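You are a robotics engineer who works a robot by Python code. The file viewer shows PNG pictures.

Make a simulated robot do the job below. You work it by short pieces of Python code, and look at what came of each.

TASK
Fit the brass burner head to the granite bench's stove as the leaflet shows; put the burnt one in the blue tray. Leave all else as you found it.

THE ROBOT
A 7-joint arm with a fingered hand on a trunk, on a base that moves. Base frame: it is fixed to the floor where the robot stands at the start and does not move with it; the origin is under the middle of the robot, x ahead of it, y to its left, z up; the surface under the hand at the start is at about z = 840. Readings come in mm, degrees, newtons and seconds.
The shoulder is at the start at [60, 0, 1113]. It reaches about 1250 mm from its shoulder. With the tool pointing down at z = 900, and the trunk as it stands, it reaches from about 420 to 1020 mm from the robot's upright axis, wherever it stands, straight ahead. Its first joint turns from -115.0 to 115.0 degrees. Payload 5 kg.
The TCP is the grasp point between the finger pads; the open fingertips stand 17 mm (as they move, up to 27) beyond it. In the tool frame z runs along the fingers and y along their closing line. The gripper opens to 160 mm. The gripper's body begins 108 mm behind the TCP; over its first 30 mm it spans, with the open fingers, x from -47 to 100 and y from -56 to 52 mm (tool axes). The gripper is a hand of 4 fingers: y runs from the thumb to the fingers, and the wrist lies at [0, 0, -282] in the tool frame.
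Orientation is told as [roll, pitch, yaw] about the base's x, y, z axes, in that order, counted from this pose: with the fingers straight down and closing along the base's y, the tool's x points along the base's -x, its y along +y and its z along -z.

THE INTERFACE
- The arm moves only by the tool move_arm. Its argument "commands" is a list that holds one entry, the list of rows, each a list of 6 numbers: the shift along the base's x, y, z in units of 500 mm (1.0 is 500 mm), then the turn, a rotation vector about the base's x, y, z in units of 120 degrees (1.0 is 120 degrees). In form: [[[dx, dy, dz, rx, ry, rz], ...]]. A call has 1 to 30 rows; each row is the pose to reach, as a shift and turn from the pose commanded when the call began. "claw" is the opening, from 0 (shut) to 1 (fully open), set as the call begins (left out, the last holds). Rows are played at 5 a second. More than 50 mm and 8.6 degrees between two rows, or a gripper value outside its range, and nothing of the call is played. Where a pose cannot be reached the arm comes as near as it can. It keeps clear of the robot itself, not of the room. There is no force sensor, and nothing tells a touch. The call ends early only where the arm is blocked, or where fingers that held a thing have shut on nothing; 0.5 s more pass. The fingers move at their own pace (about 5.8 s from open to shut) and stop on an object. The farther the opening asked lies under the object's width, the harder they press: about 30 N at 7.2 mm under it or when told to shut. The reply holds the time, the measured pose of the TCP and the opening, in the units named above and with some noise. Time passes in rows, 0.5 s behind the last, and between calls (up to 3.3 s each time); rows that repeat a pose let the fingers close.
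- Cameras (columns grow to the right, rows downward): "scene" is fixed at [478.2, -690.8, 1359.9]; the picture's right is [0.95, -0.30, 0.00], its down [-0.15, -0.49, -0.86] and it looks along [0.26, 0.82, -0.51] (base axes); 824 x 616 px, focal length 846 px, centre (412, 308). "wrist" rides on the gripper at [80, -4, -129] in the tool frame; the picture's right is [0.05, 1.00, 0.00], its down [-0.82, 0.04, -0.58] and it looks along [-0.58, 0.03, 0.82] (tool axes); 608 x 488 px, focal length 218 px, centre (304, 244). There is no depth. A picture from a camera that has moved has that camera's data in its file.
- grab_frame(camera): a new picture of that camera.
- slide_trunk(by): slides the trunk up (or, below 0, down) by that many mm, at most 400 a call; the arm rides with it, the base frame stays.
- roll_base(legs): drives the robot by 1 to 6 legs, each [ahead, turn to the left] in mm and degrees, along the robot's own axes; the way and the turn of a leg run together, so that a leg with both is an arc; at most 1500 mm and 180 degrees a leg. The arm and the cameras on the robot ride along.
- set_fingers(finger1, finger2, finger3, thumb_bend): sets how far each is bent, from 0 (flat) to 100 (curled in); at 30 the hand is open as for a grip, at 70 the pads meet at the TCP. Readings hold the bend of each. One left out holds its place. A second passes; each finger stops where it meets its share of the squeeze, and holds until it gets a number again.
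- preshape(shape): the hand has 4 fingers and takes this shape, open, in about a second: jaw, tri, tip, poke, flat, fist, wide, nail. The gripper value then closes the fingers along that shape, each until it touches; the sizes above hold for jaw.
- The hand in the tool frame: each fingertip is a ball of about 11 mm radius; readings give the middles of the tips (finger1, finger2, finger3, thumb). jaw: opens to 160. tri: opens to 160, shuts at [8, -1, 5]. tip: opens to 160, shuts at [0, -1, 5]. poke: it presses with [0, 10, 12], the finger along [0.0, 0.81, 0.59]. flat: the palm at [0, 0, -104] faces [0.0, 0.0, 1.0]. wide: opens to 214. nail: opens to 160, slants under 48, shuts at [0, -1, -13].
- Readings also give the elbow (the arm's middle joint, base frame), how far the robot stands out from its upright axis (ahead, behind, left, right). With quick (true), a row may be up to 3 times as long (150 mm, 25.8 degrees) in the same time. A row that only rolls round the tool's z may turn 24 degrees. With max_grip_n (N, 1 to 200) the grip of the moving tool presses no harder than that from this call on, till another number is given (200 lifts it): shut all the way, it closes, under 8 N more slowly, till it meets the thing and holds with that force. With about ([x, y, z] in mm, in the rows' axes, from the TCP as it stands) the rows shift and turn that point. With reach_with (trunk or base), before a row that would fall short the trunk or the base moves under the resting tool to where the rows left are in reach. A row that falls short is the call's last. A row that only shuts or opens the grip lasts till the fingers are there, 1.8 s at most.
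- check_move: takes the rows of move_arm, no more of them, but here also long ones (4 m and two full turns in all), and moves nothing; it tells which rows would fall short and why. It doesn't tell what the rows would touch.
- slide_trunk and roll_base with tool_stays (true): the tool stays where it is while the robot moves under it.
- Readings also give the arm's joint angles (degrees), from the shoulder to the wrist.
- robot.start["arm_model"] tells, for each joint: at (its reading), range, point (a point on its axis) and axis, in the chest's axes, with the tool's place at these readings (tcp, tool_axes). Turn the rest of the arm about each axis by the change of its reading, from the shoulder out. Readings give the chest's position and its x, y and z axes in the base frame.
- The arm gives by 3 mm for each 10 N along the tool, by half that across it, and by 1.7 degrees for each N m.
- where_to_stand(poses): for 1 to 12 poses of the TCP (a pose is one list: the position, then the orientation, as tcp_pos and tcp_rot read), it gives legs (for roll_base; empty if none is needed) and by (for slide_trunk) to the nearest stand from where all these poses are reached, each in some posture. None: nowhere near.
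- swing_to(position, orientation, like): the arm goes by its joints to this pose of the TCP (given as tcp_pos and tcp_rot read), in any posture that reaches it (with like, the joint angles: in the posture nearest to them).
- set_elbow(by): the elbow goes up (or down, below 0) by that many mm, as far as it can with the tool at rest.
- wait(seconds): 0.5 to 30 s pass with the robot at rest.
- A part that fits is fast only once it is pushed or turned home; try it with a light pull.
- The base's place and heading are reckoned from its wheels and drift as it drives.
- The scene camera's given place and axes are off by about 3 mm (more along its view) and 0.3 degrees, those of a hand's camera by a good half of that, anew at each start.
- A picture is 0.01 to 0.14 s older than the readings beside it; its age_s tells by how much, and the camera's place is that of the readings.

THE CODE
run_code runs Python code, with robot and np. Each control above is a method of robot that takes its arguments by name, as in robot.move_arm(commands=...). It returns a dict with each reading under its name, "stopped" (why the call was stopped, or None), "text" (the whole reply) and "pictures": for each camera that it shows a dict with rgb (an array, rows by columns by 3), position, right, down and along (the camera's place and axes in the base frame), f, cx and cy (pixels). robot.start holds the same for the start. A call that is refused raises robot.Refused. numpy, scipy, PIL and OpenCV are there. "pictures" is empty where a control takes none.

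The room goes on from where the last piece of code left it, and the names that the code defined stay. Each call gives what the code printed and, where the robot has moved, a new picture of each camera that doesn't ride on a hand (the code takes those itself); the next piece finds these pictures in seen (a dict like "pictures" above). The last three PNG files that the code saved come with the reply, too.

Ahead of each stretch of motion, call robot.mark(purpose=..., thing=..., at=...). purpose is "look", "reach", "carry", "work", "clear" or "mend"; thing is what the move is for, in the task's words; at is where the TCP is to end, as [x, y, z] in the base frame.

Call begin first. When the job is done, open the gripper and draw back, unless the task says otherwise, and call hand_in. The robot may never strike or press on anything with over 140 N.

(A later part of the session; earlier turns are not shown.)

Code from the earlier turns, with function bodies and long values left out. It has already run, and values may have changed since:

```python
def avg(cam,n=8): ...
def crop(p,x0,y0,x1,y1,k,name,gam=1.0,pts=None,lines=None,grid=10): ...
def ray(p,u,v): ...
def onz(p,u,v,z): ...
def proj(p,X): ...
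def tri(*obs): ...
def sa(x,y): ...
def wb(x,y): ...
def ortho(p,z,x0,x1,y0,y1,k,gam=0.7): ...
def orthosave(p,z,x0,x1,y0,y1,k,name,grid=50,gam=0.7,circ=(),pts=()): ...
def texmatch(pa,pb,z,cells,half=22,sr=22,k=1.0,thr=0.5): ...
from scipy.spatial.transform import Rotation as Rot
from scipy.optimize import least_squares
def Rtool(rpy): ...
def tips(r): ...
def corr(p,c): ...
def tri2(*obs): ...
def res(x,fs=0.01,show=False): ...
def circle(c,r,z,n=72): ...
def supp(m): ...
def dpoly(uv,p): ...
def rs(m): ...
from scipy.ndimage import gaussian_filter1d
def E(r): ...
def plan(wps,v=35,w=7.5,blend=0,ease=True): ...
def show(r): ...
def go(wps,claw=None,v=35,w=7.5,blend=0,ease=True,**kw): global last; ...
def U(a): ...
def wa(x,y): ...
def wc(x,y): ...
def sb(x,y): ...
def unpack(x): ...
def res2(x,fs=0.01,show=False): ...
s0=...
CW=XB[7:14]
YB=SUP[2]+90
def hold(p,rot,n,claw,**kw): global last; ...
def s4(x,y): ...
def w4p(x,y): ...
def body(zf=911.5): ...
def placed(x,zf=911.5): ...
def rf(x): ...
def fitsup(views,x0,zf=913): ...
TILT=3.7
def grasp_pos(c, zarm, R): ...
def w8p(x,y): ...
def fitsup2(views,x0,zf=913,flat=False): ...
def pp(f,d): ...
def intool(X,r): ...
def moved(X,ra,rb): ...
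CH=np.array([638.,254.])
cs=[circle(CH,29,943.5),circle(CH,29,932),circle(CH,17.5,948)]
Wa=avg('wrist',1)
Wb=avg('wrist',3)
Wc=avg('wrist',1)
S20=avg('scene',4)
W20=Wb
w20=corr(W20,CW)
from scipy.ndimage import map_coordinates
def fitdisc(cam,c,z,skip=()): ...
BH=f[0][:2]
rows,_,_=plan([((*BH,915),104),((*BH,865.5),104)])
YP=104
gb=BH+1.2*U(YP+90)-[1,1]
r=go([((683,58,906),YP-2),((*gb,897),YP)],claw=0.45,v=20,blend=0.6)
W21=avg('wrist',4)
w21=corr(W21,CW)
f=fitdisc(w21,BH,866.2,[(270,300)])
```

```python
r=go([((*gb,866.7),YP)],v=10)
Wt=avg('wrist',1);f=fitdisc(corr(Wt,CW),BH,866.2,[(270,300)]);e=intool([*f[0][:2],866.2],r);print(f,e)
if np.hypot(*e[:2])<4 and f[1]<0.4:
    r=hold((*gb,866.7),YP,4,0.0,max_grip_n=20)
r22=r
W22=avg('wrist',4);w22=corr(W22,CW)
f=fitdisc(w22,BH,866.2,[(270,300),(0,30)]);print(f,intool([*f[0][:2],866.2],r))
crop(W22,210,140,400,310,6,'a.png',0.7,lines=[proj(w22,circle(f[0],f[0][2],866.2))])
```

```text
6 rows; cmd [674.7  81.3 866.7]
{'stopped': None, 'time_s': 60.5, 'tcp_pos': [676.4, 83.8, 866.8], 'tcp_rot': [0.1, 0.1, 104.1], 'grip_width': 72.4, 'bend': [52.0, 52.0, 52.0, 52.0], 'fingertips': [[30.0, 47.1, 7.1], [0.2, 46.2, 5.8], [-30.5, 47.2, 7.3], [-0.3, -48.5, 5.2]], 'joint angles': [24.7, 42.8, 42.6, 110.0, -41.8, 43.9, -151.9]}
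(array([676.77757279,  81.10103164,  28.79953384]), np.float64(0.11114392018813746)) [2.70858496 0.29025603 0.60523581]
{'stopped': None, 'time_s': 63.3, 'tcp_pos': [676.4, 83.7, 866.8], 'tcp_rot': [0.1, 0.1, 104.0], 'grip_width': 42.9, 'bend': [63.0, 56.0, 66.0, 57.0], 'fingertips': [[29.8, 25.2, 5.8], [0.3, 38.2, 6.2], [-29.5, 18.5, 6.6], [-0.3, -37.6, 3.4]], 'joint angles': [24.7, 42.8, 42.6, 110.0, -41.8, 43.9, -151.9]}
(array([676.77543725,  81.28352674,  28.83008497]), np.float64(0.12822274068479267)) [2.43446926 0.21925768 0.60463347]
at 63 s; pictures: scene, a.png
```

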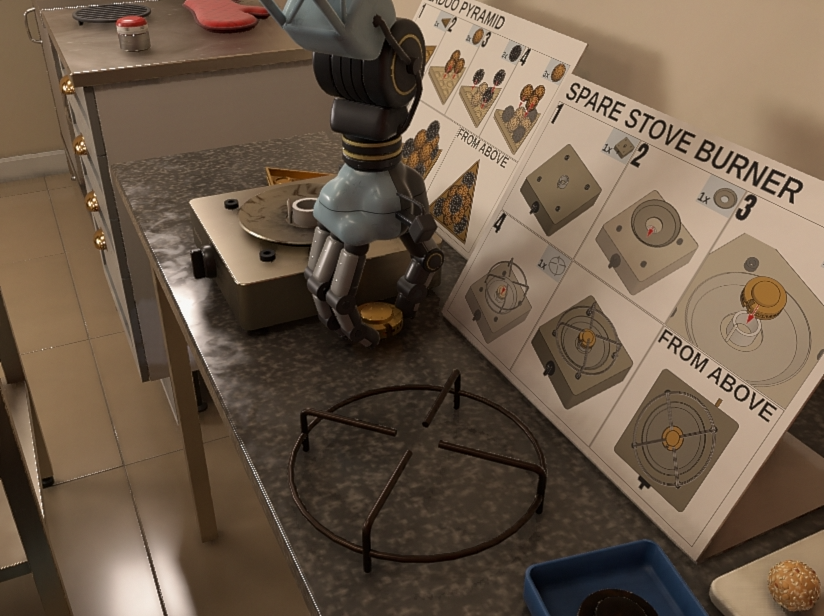

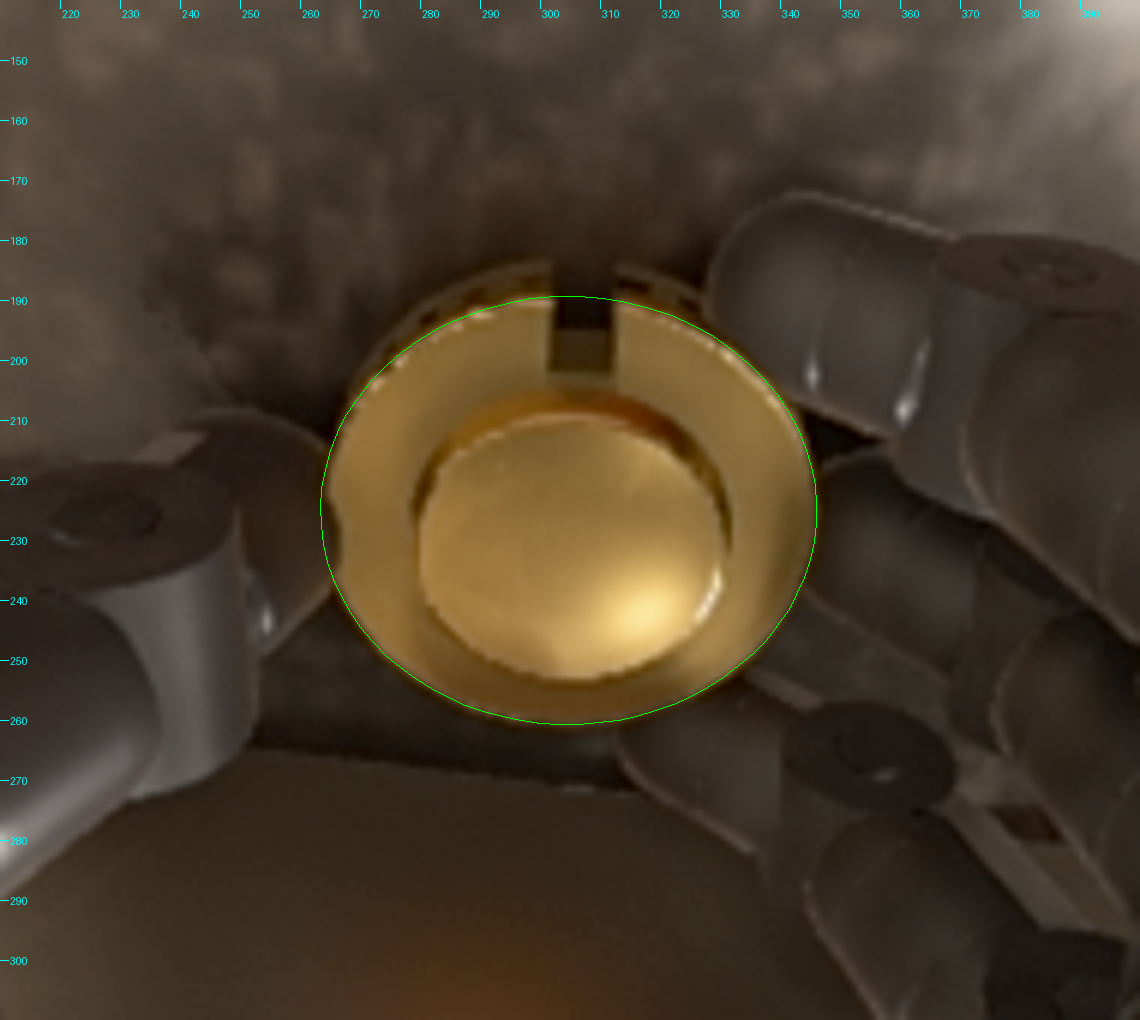

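```python
def h6(x,y): return (210+x/6,140+y/6)
n=[onz(w22,*h6(*q),866.2)[:2]-f[0][:2] for q in [(553,300),(617,303),(548,372),(613,374)]];print(np.round(n,1),np.linalg.norm(n[0]-n[1]))
m=np.mean(n,0);an=np.degrees(np.arctan2(m[1],m[0]))%360;print(an)
YI=YP-(an-188.7);hoff=np.array([2.4,0.2])
gi=CH-hoff[0]*U(YI+180)-hoff[1]*U(YI+90)-[1.2,0.3];print(YI,gi)
robot.mark(purpose='carry',thing='brass burner head, onto the burner tube',at=[*gi,943.5])
r=go([((gb[0],gb[1]-3,930),YP),((gb[0]-3,gb[1]+10,985),YP-12),((*gi,990),YI),((*gi,973),YI)],v=22,w=8,blend=0.8);r23=r
W23=avg('wrist',4);w23=corr(W23,CW);S23=avg('scene',4)
PIN=CH+25.3*U(188.7)
tube=[circle(CH,20,931.5),circle(CH,15,931.5),circle(CH,20,911),np.array([[*PIN,911],[*PIN,941]])]
crop(W23,240,140,370,270,9,'a.png',0.7,lines=[proj(w23,l) for l in tube])
crop(S23,260,140,370,240,11,'b.png',0.5,lines=[proj(s0,l) for l in tube])
f=fitdisc(w23,CH,r['tcp_pos'][2]-0.6,[(175,205),(265,295)]);print(f,intool([*f[0][:2],r['tcp_pos'][2]],r))
```

```text
[[  9.9 -26.7]
 [  3.4 -28.4]
 [  8.1 -18.8]
 [  1.3 -20.6]] 6.693645220531542
283.5710688422655
9.128931157734485 [639.20133249 253.88330916]
19 rows; cmd [639.2 253.9 973. ]
{'stopped': None, 'time_s': 67.5, 'tcp_pos': [641.3, 256.0, 971.5], 'tcp_rot': [0.0, 0.2, 9.5], 'grip_width': 42.8, 'bend': [63.0, 56.0, 66.0, 57.0], 'fingertips': [[29.8, 25.2, 5.8], [0.3, 38.2, 6.2], [-29.5, 18.5, 6.6], [-0.3, -37.6, 3.4]], 'joint angles': [-1.9, 30.2, 28.2, 105.4, -18.3, 49.1, -60.4]}
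(array([640.40914047, 255.58952924,  29.10210432]), np.float64(0.17636680951361328)) [ 0.94638338 -0.25780716  0.00330351]
at 68 s; pictures: scene, a.png, b.png
```

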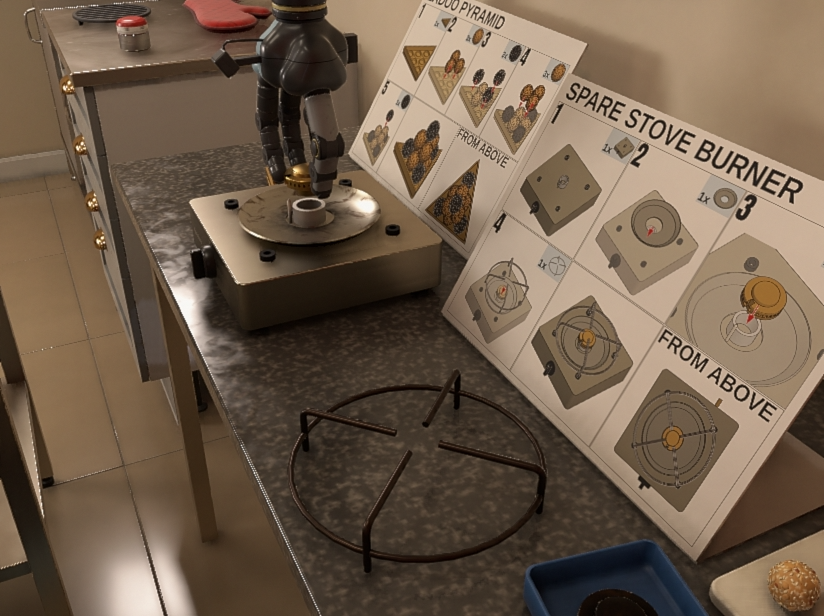

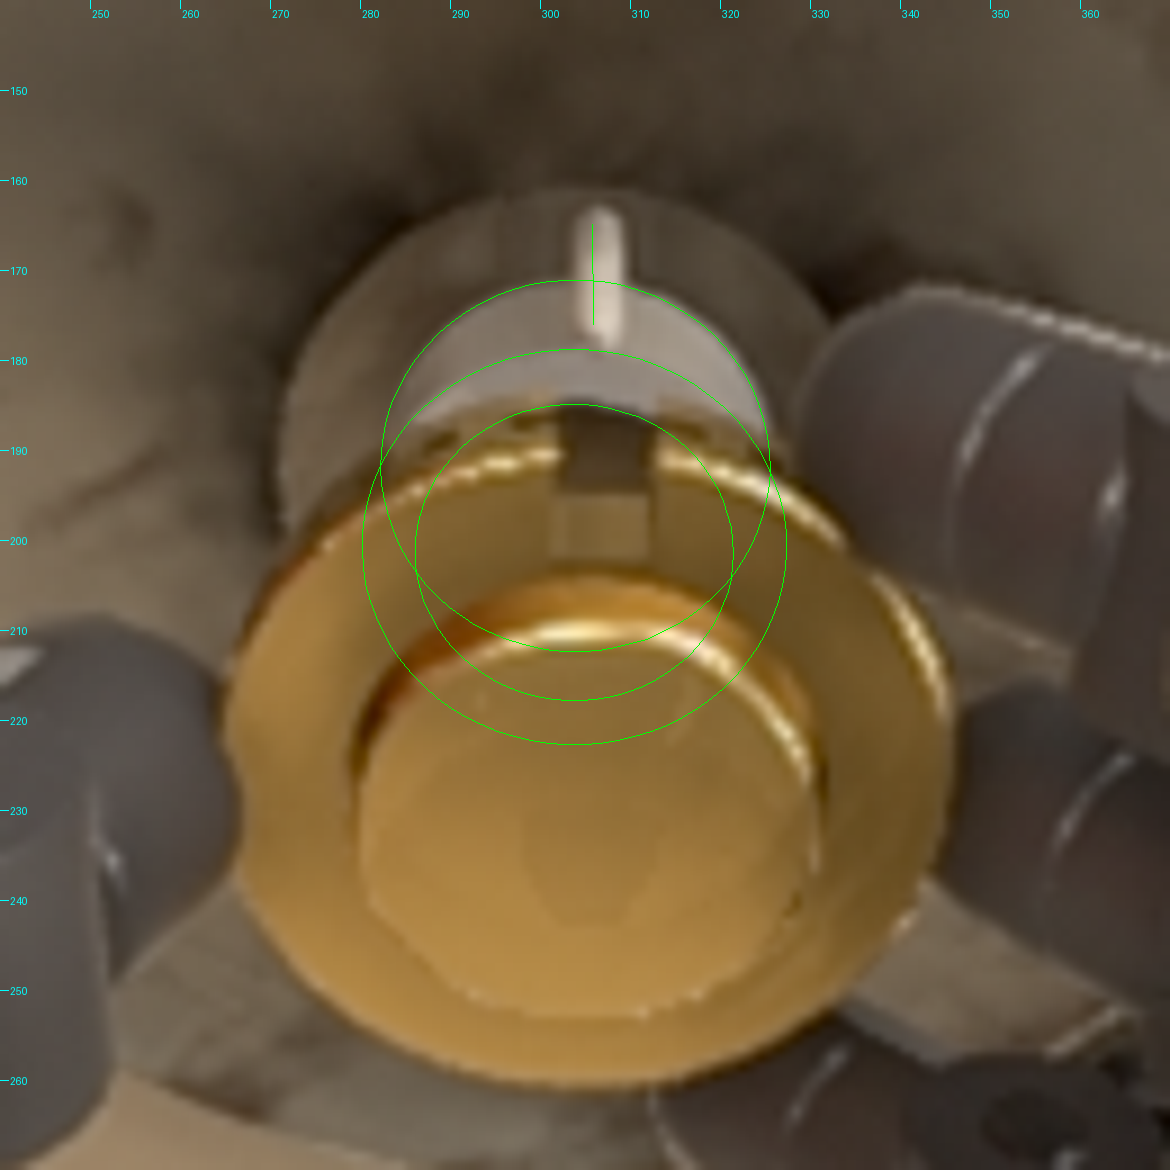

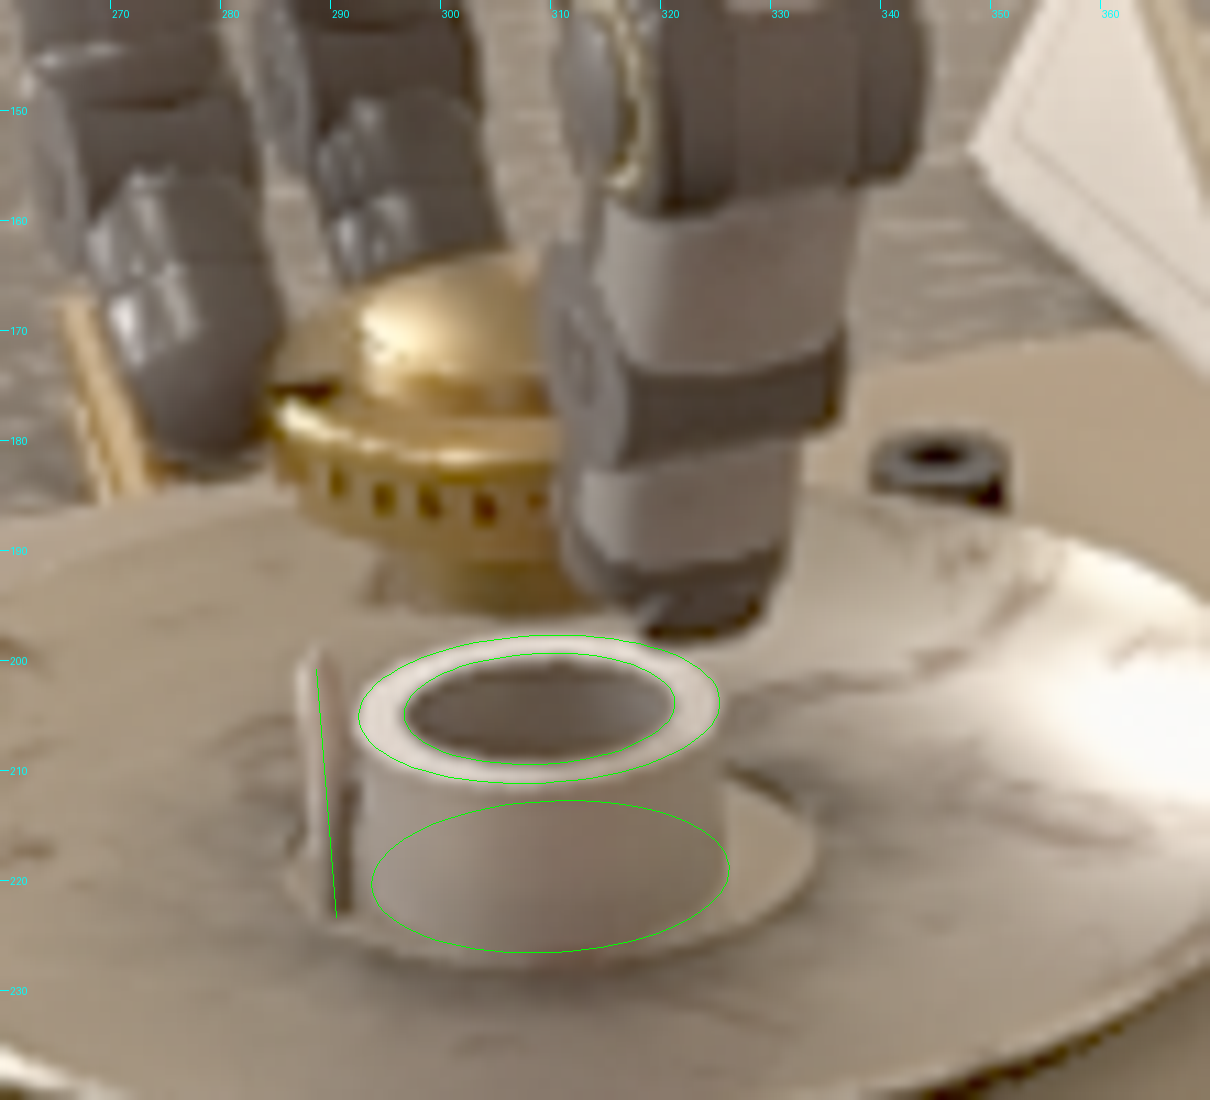

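```python
def Ac(c): return np.array([c['right'],c['down'],c['along']])
def carry(X,ca,cb): return (np.array(X)-ca['position'])@Ac(ca).T@Ac(cb)+cb['position']
H22=np.array([676.78,81.28,866.2])
pts22=np.array([H22,H22-[0,0,25],[*(H22[:2]+25.3*U(an)),866.2-11.5]])
print(carry(pts22,w22,w23).round(2))
print('pin',onz(w23,240+601/9,140+330/9,941),onz(w23,240+600/9,140+227/9,911),PIN)
print('tube',[np.round(onz(w23,240+a/9,140+b/9,z)[:2]-CH,1) for a,b,z in [(570,281,911),(605,410,931.5)]],[np.linalg.norm(onz(w23,240+a/9,140+b/9,z)[:2]-CH).round(1) for a,b,z in [(570,281,911),(605,410,931.5),(397,400,911),(760,400,911)]])
print(W23['position'],np.array(r['tcp_pos'])+Rtool(r['tcp_rot'])@[80,-4,-129])
hc=carry(H22,w22,w23)
crop(S23,260,140,370,240,11,'b.png',0.7,lines=[proj(s0,l) for l in [circle(hc,28.8,hc[2]),circle(hc,28,hc[2]-11.5),circle(hc,12,hc[2]-25)]])
```

```text
[[639.68 255.26 972.3 ]
 [639.62 255.2  947.3 ]
 [614.66 251.3  960.86]]
pin [613.28998596 250.89885012 941.        ] [613.06814019 250.92524546 911.        ] [612.99110466 250.17310125]
tube [array([-19.3,  -4.8]), array([-14.8,  -0.4])] [np.float64(19.9), np.float64(14.8), np.float64(19.7), np.float64(20.2)]
[ 563.   238.1 1101.8] [ 563.50194152  238.92544952 1100.7784662 ]
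at 68 s; pictures: b.png
```

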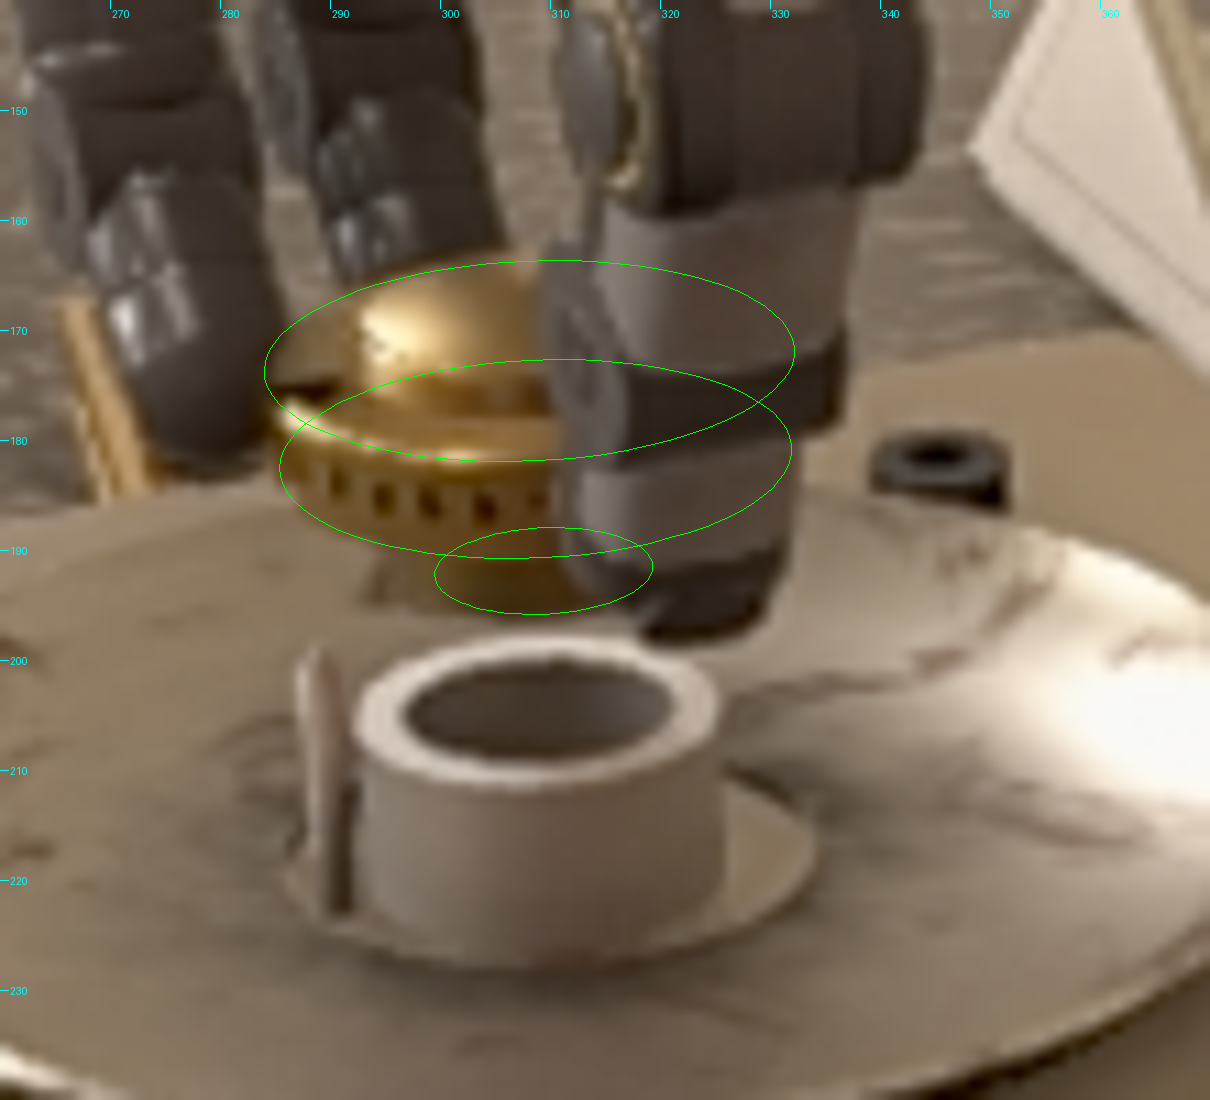

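```python
gi=gi+[-1.3,-0.6]
def look_head(name='a.png'):
    global Wn,wn
    Wn=avg('wrist',4);wn=corr(Wn,CW);print('head',carry(pts22,w22,wn).round(2).tolist())
    crop(Wn,240,140,370,270,9,name,0.7,lines=[proj(wn,l) for l in tube])
r=go([((*gi,959),YI-0.3)],v=5)
look_head()
```

```text
5 rows; cmd [637.9 253.3 959. ]
{'stopped': None, 'time_s': 69.0, 'tcp_pos': [639.6, 252.9, 956.8], 'tcp_rot': [0.0, 0.3, 9.0], 'grip_width': 42.8, 'bend': [63.0, 56.0, 66.0, 57.0], 'fingertips': [[29.8, 25.2, 5.8], [0.3, 38.2, 6.2], [-29.5, 18.5, 6.6], [-0.3, -37.6, 3.4]], 'joint angles': [-2.3, 31.0, 27.6, 106.3, -18.8, 47.5, -59.5]}
head [[637.91, 253.91, 957.28], [637.83, 253.83, 932.28], [612.85, 250.12, 945.88]]
at 69 s; pictures: scene, a.png
```

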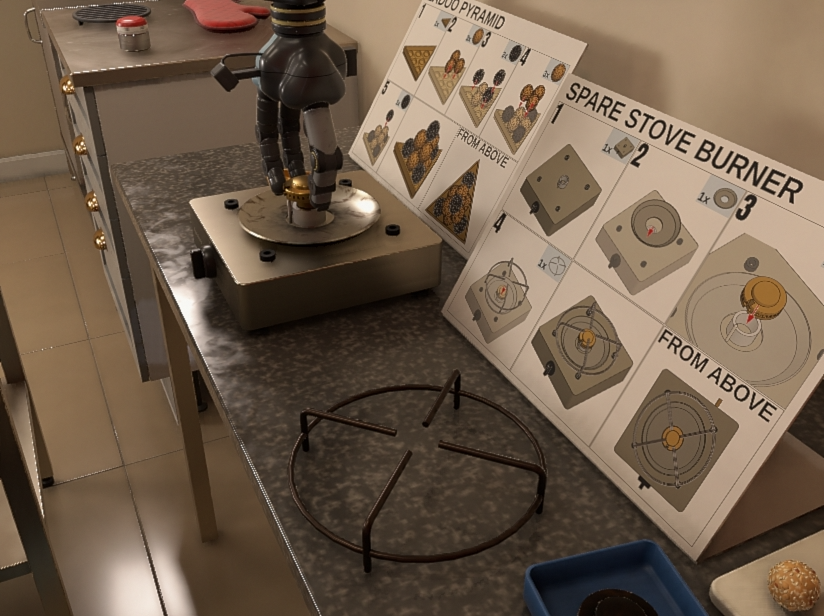

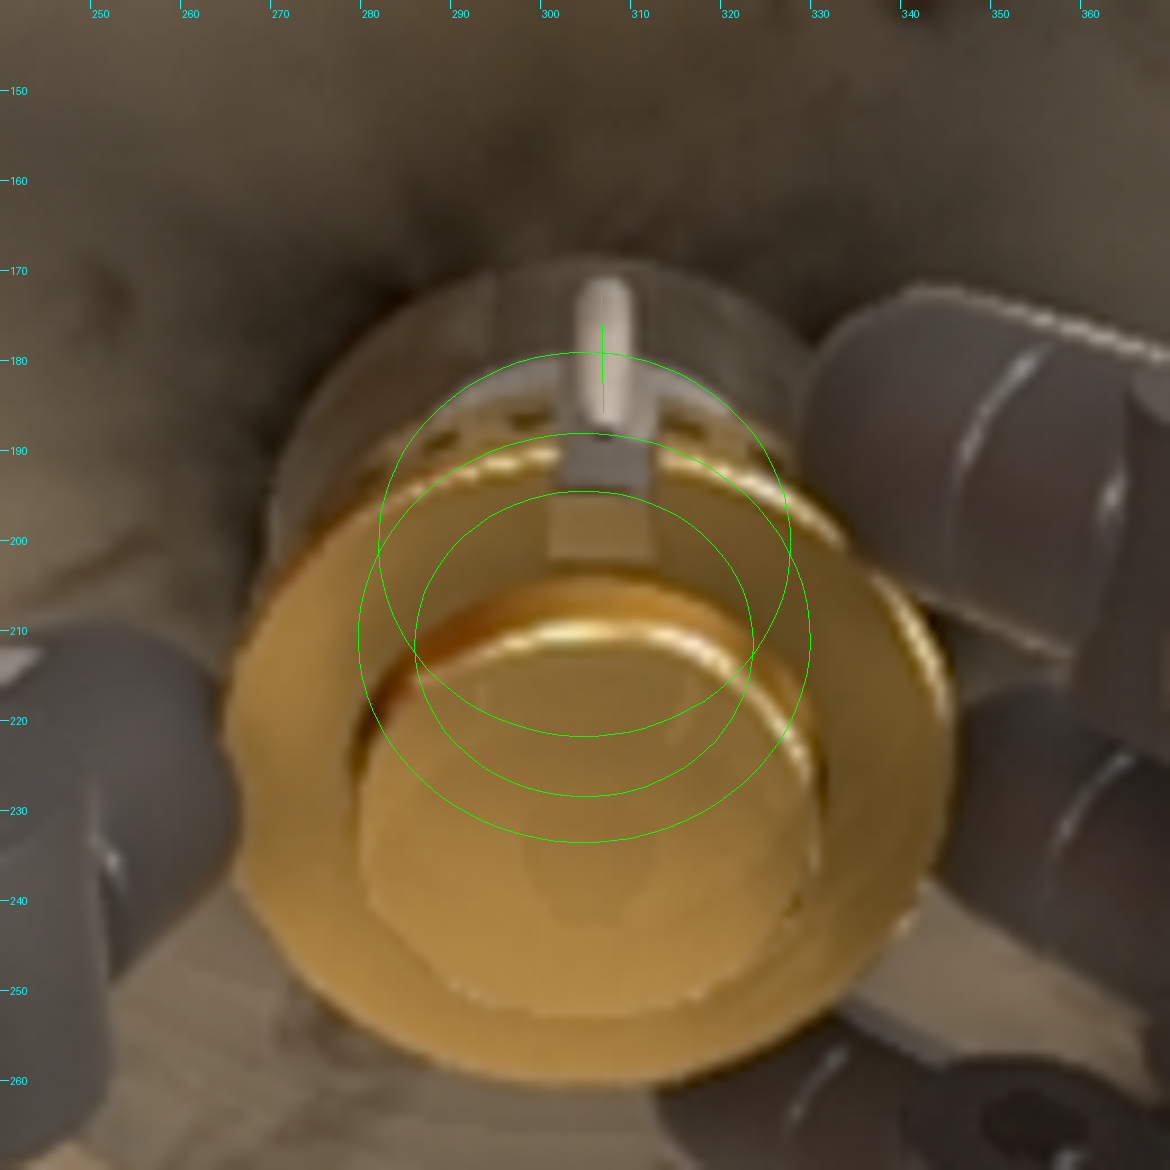

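```python
robot.mark(purpose='work',thing='brass burner head, pressed home on the tube',at=[*gi,942])
r=go([((*gi,942),YI-0.3)],v=3.5);r24=r
look_head();S24=avg('scene',4)
crop(S24,260,160,360,240,12,'b.png',0.7,lines=[proj(s0,l) for l in cs])
```

```text
7 rows; cmd [637.9 253.3 942. ]
{'stopped': None, 'time_s': 70.6, 'tcp_pos': [639.2, 253.9, 942.0], 'tcp_rot': [0.0, 0.3, 9.0], 'grip_width': 42.8, 'bend': [63.0, 56.0, 66.0, 57.0], 'fingertips': [[29.8, 25.2, 5.8], [0.3, 38.2, 6.2], [-29.5, 18.5, 6.6], [-0.3, -37.6, 3.4]], 'joint angles': [-2.7, 32.0, 27.1, 106.8, -19.5, 46.0, -59.0]}
head [[637.85, 254.0, 942.14], [637.77, 253.98, 917.14], [612.79, 250.26, 930.72]]
at 71 s; pictures: scene, a.png, b.png
```

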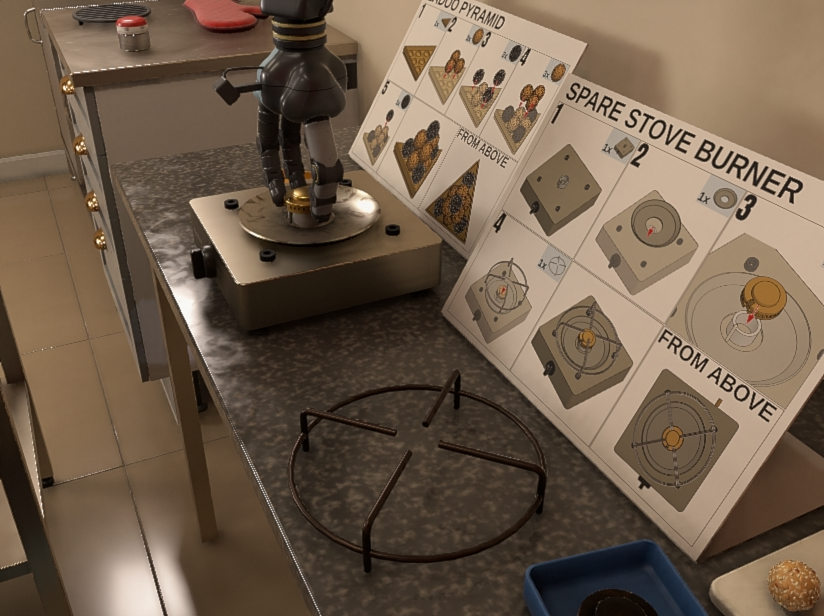

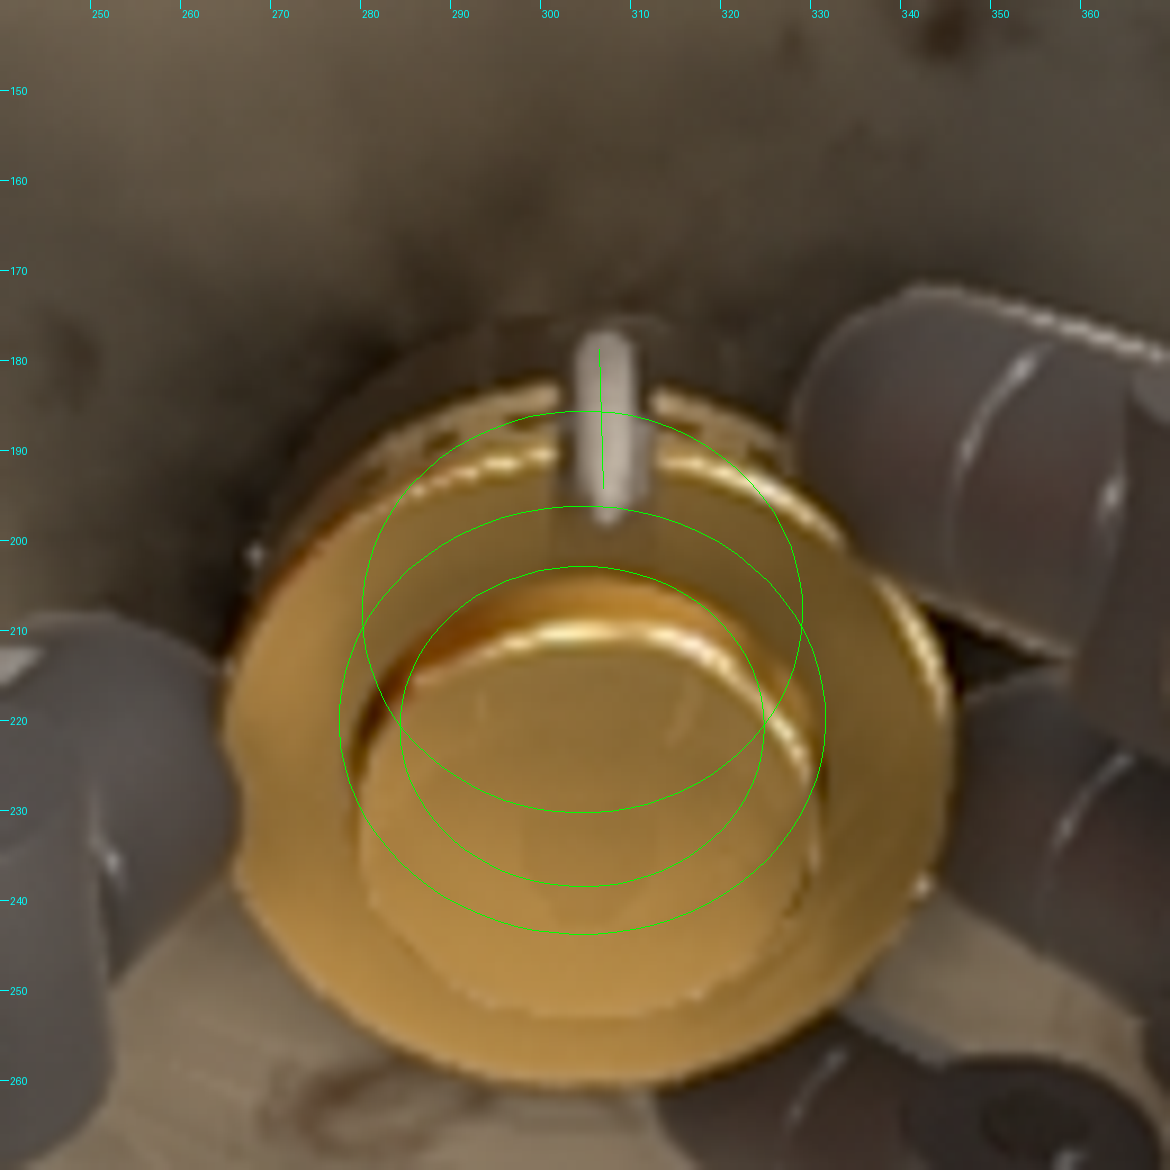

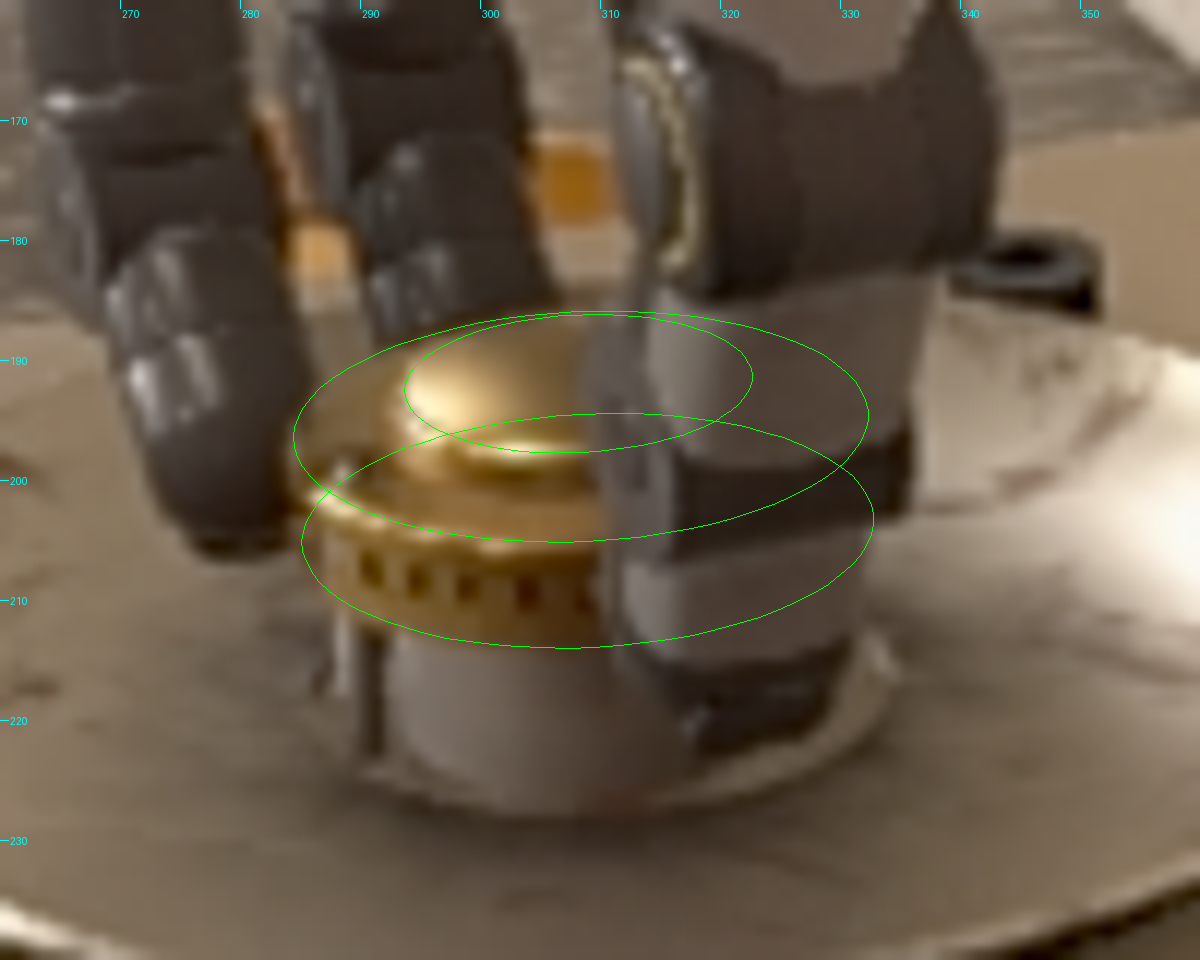

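```python
r=go([((*gi,938.5),YI-0.3)],v=2,ease=False)
look_head();S25=avg('scene',4)
crop(S25,260,160,360,240,12,'b.png',0.7,lines=[proj(s0,l) for l in cs])
crop(S25,280,360,560,585,5,'c.png',0.6,grid=50)
```

```text
2 rows; cmd [637.9 253.3 938.5]
{'stopped': None, 'time_s': 71.2, 'tcp_pos': [639.6, 254.2, 941.4], 'tcp_rot': [0.1, 0.2, 9.0], 'grip_width': 42.8, 'bend': [63.0, 57.0, 66.0, 57.0], 'fingertips': [[30.2, 24.3, 6.1], [0.3, 38.2, 6.2], [-29.5, 18.5, 6.6], [-0.3, -37.6, 3.4]], 'joint angles': [-2.7, 32.1, 27.0, 106.8, -19.6, 45.8, -58.9]}
head [[636.83, 254.71, 941.68], [636.83, 254.71, 916.68], [611.81, 250.95, 930.19]]
at 71 s; pictures: scene, a.png, b.png, c.png
```

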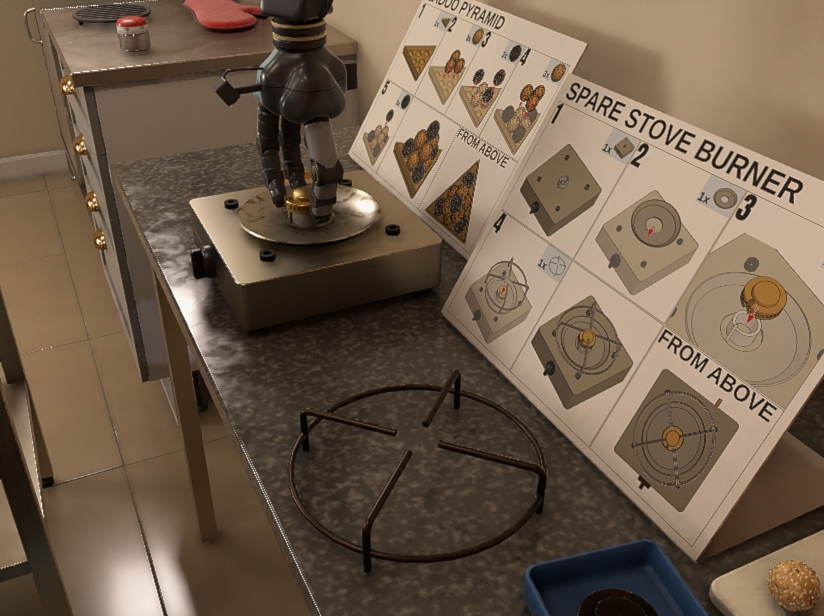

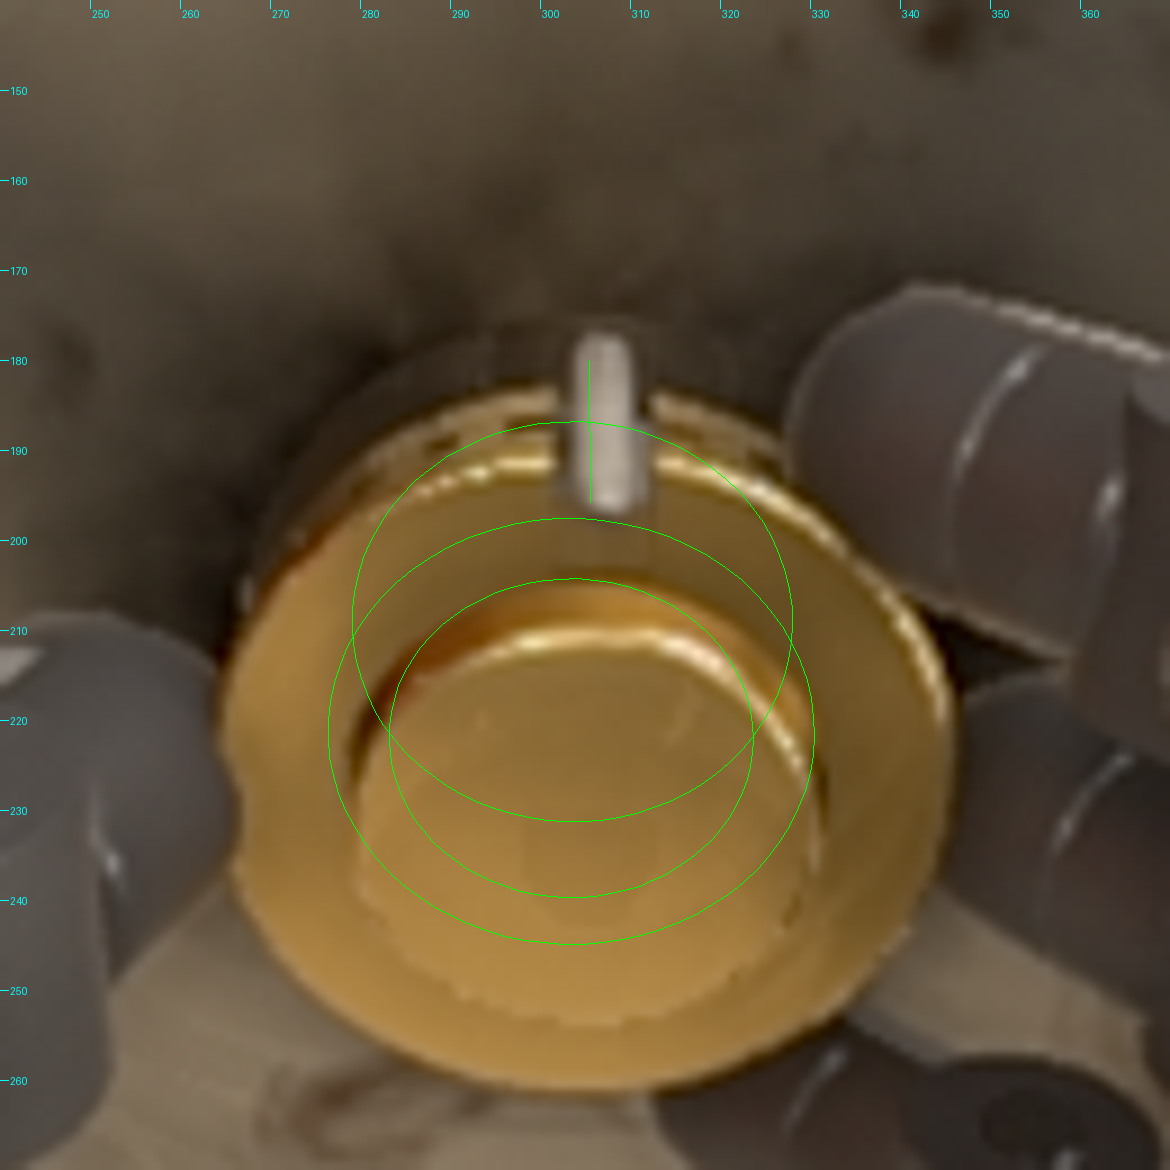

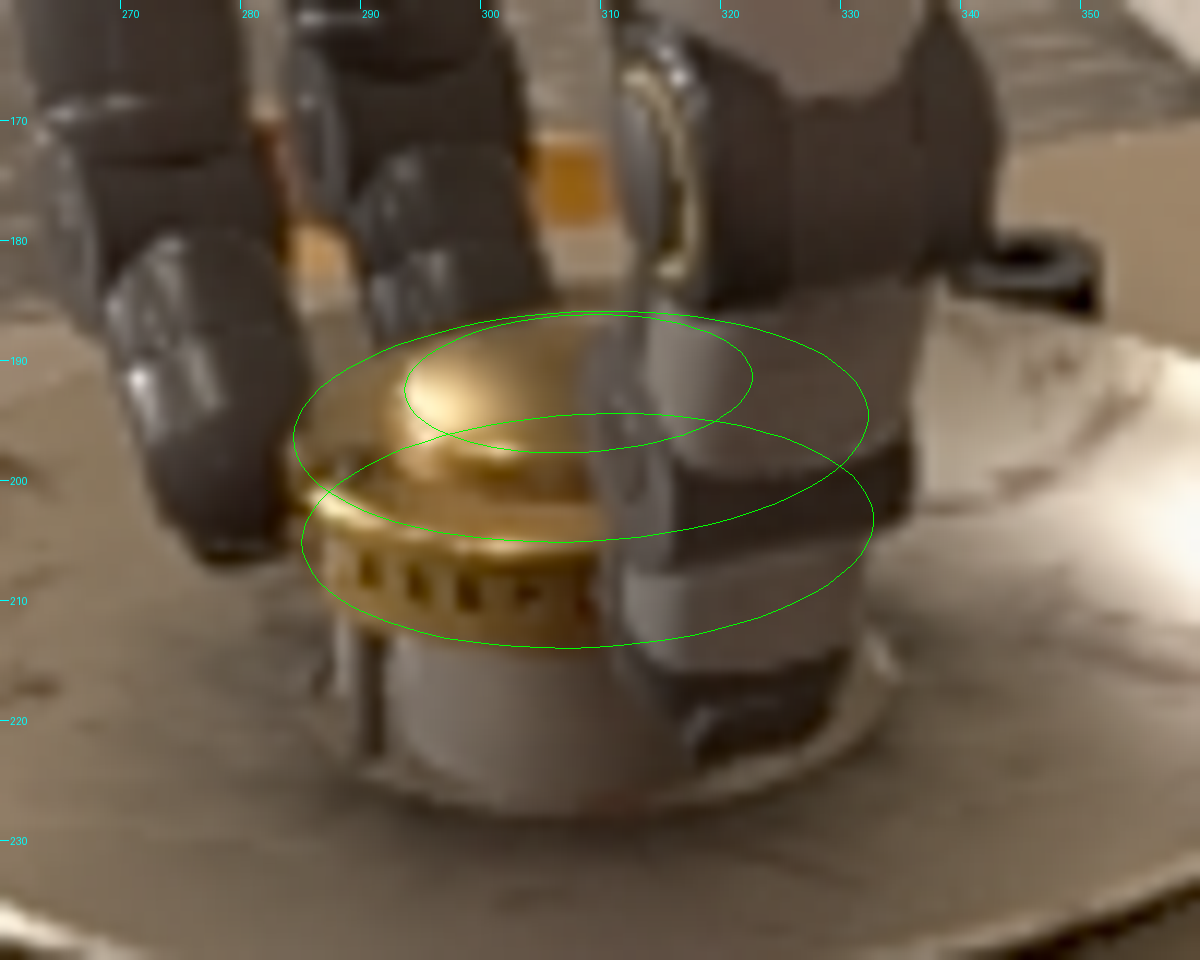

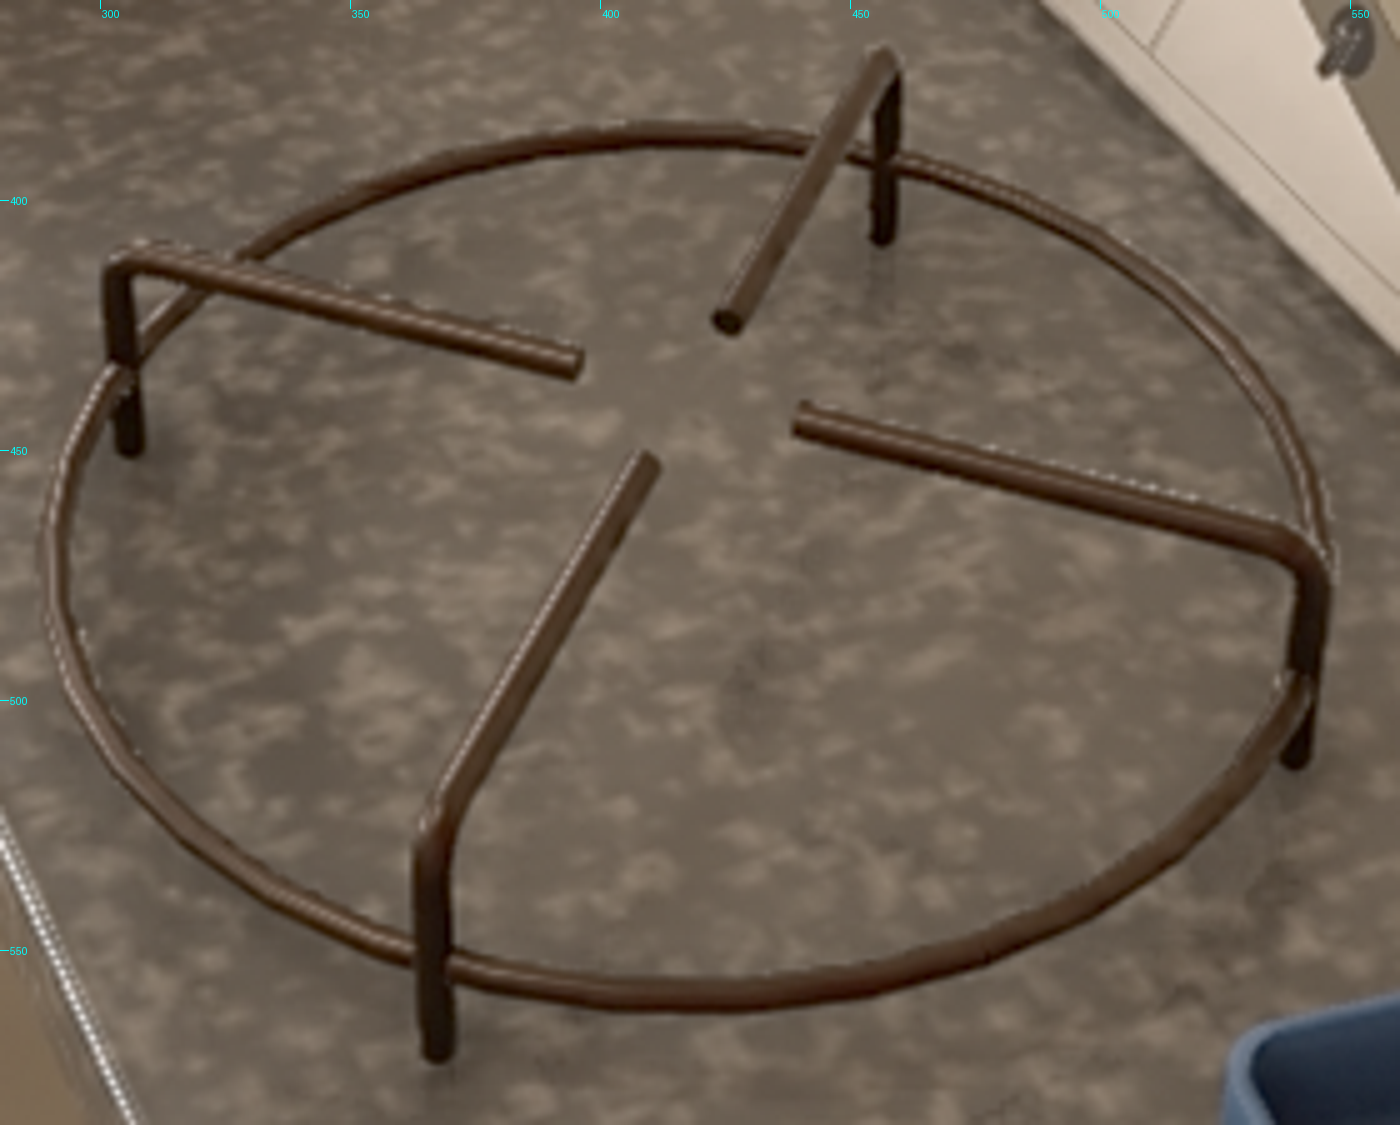

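```python
def s5(x,y): return np.array([280+x/5,360+y/5])
VP=(s0,pp(s5,{(1,2):(648,462),(2,2):(577,363),(3,2):(729,321),(4,2):(799,417)}),pp(s5,{0:[(55,560),(95,725),(270,890),(560,988),(750,996),(980,948),(1180,832),(1295,460),(1140,275),(980,187),(690,136),(420,175)],1:[(432,900),(436,1020),(540,650),(470,775)],2:[(120,310),(127,430),(350,308),(180,264)],3:[(883,215),(800,195)],4:[(1307,630),(1297,745),(1000,470),(1230,529)]}))
xp,Mp=fitsup2([VP],[643,-167,889,0,0,0],flat=True)
robot.mark(purpose='clear',thing='brass burner head',at=[*gi,995])
r=hold((*gi,942.5),YI-0.3,3,0.46)
assert r['fingertips'][3][1]<-43 and r['fingertips'][1][1]>42
YG=YB+xp[5];RG2=E(YG)*Rot.from_euler('x',TILT,degrees=True)
G3=grasp_pos(xp[:2],889.4,RG2)+[-1.0,0,2.0];print(G3)
r=go([((*gi,975),YI)],claw=0.85,v=17,ease=False)
robot.mark(purpose='reach',thing='pan support',at=list(G3))
r=go([((gi[0],gi[1]-15,1005),YI),((G3[0],G3[1]+40,985),RG2),((*G3[:2],937),RG2)],v=34,blend=0.8,max_grip_n=35)
r=robot.set_fingers(finger2=0);show(r);r26=r
W26=avg('wrist',4);w26=corr(W26,CW)
crop(W26,220,20,500,300,4.5,'a.png',0.6,grid=50,lines=[proj(w26,l) for l in Mp])
```

```text
pose [ 649.19 -157.6   889.29    0.      0.     -1.44] rms 0.43
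{'stopped': None, 'time_s': 72.3, 'tcp_pos': [638.9, 253.0, 942.6], 'tcp_rot': [0.0, 0.3, 9.0], 'grip_width': 60.0, 'bend': [57.0, 52.0, 60.0, 53.0], 'fingertips': [[29.4, 35.7, 7.2], [0.8, 46.2, 5.9], [-30.1, 29.1, 6.5], [-0.3, -45.9, 4.2]], 'joint angles': [-2.7, 32.0, 27.0, 106.9, -19.6, 45.9, -59.0]}
[ 614.22935109 -201.32804047  889.97931174]
2 rows; cmd [637.9 253.3 975. ]
{'stopped': None, 'time_s': 73.2, 'tcp_pos': [638.9, 252.2, 973.3], 'tcp_rot': [0.0, 0.2, 9.0], 'grip_width': 100.8, 'bend': [45.0, 42.0, 45.0, 45.0], 'fingertips': [[30.8, 61.1, 7.1], [-0.8, 65.7, 6.1], [-30.1, 61.0, 5.6], [-0.2, -66.0, 3.9]], 'joint angles': [-1.7, 29.7, 28.2, 106.0, -18.0, 48.9, -60.2]}
17 rows; cmd [ 614.2 -201.3  937. ]
{'stopped': None, 'time_s': 77.1, 'tcp_pos': [616.3, -199.7, 936.2], 'tcp_rot': [3.6, 0.1, -37.6], 'grip_width': 137.2, 'bend': [36.0, 36.0, 36.0, 36.0], 'fingertips': [[29.5, 77.9, 7.5], [-0.2, 79.5, 7.3], [-29.9, 78.7, 7.9], [0.2, -81.3, 3.9]], 'joint angles': [33.8, 26.7, 15.1, 114.2, -5.1, 39.0, -68.7]}
{'stopped': None, 'time_s': 78.4, 'tcp_pos': [616.1, -199.9, 936.1], 'tcp_rot': [3.7, 0.2, -37.6], 'grip_width': 146.9, 'bend': [36.0, 6.0, 36.0, 34.0], 'fingertips': [[29.5, 77.9, 7.5], [0.1, 119.5, -10.9], [-29.9, 78.7, 7.9], [0.2, -81.3, 3.9]], 'joint angles': [33.7, 26.7, 15.0, 114.1, -5.1, 38.9, -68.7]}
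at 78 s; pictures: scene, a.png
```

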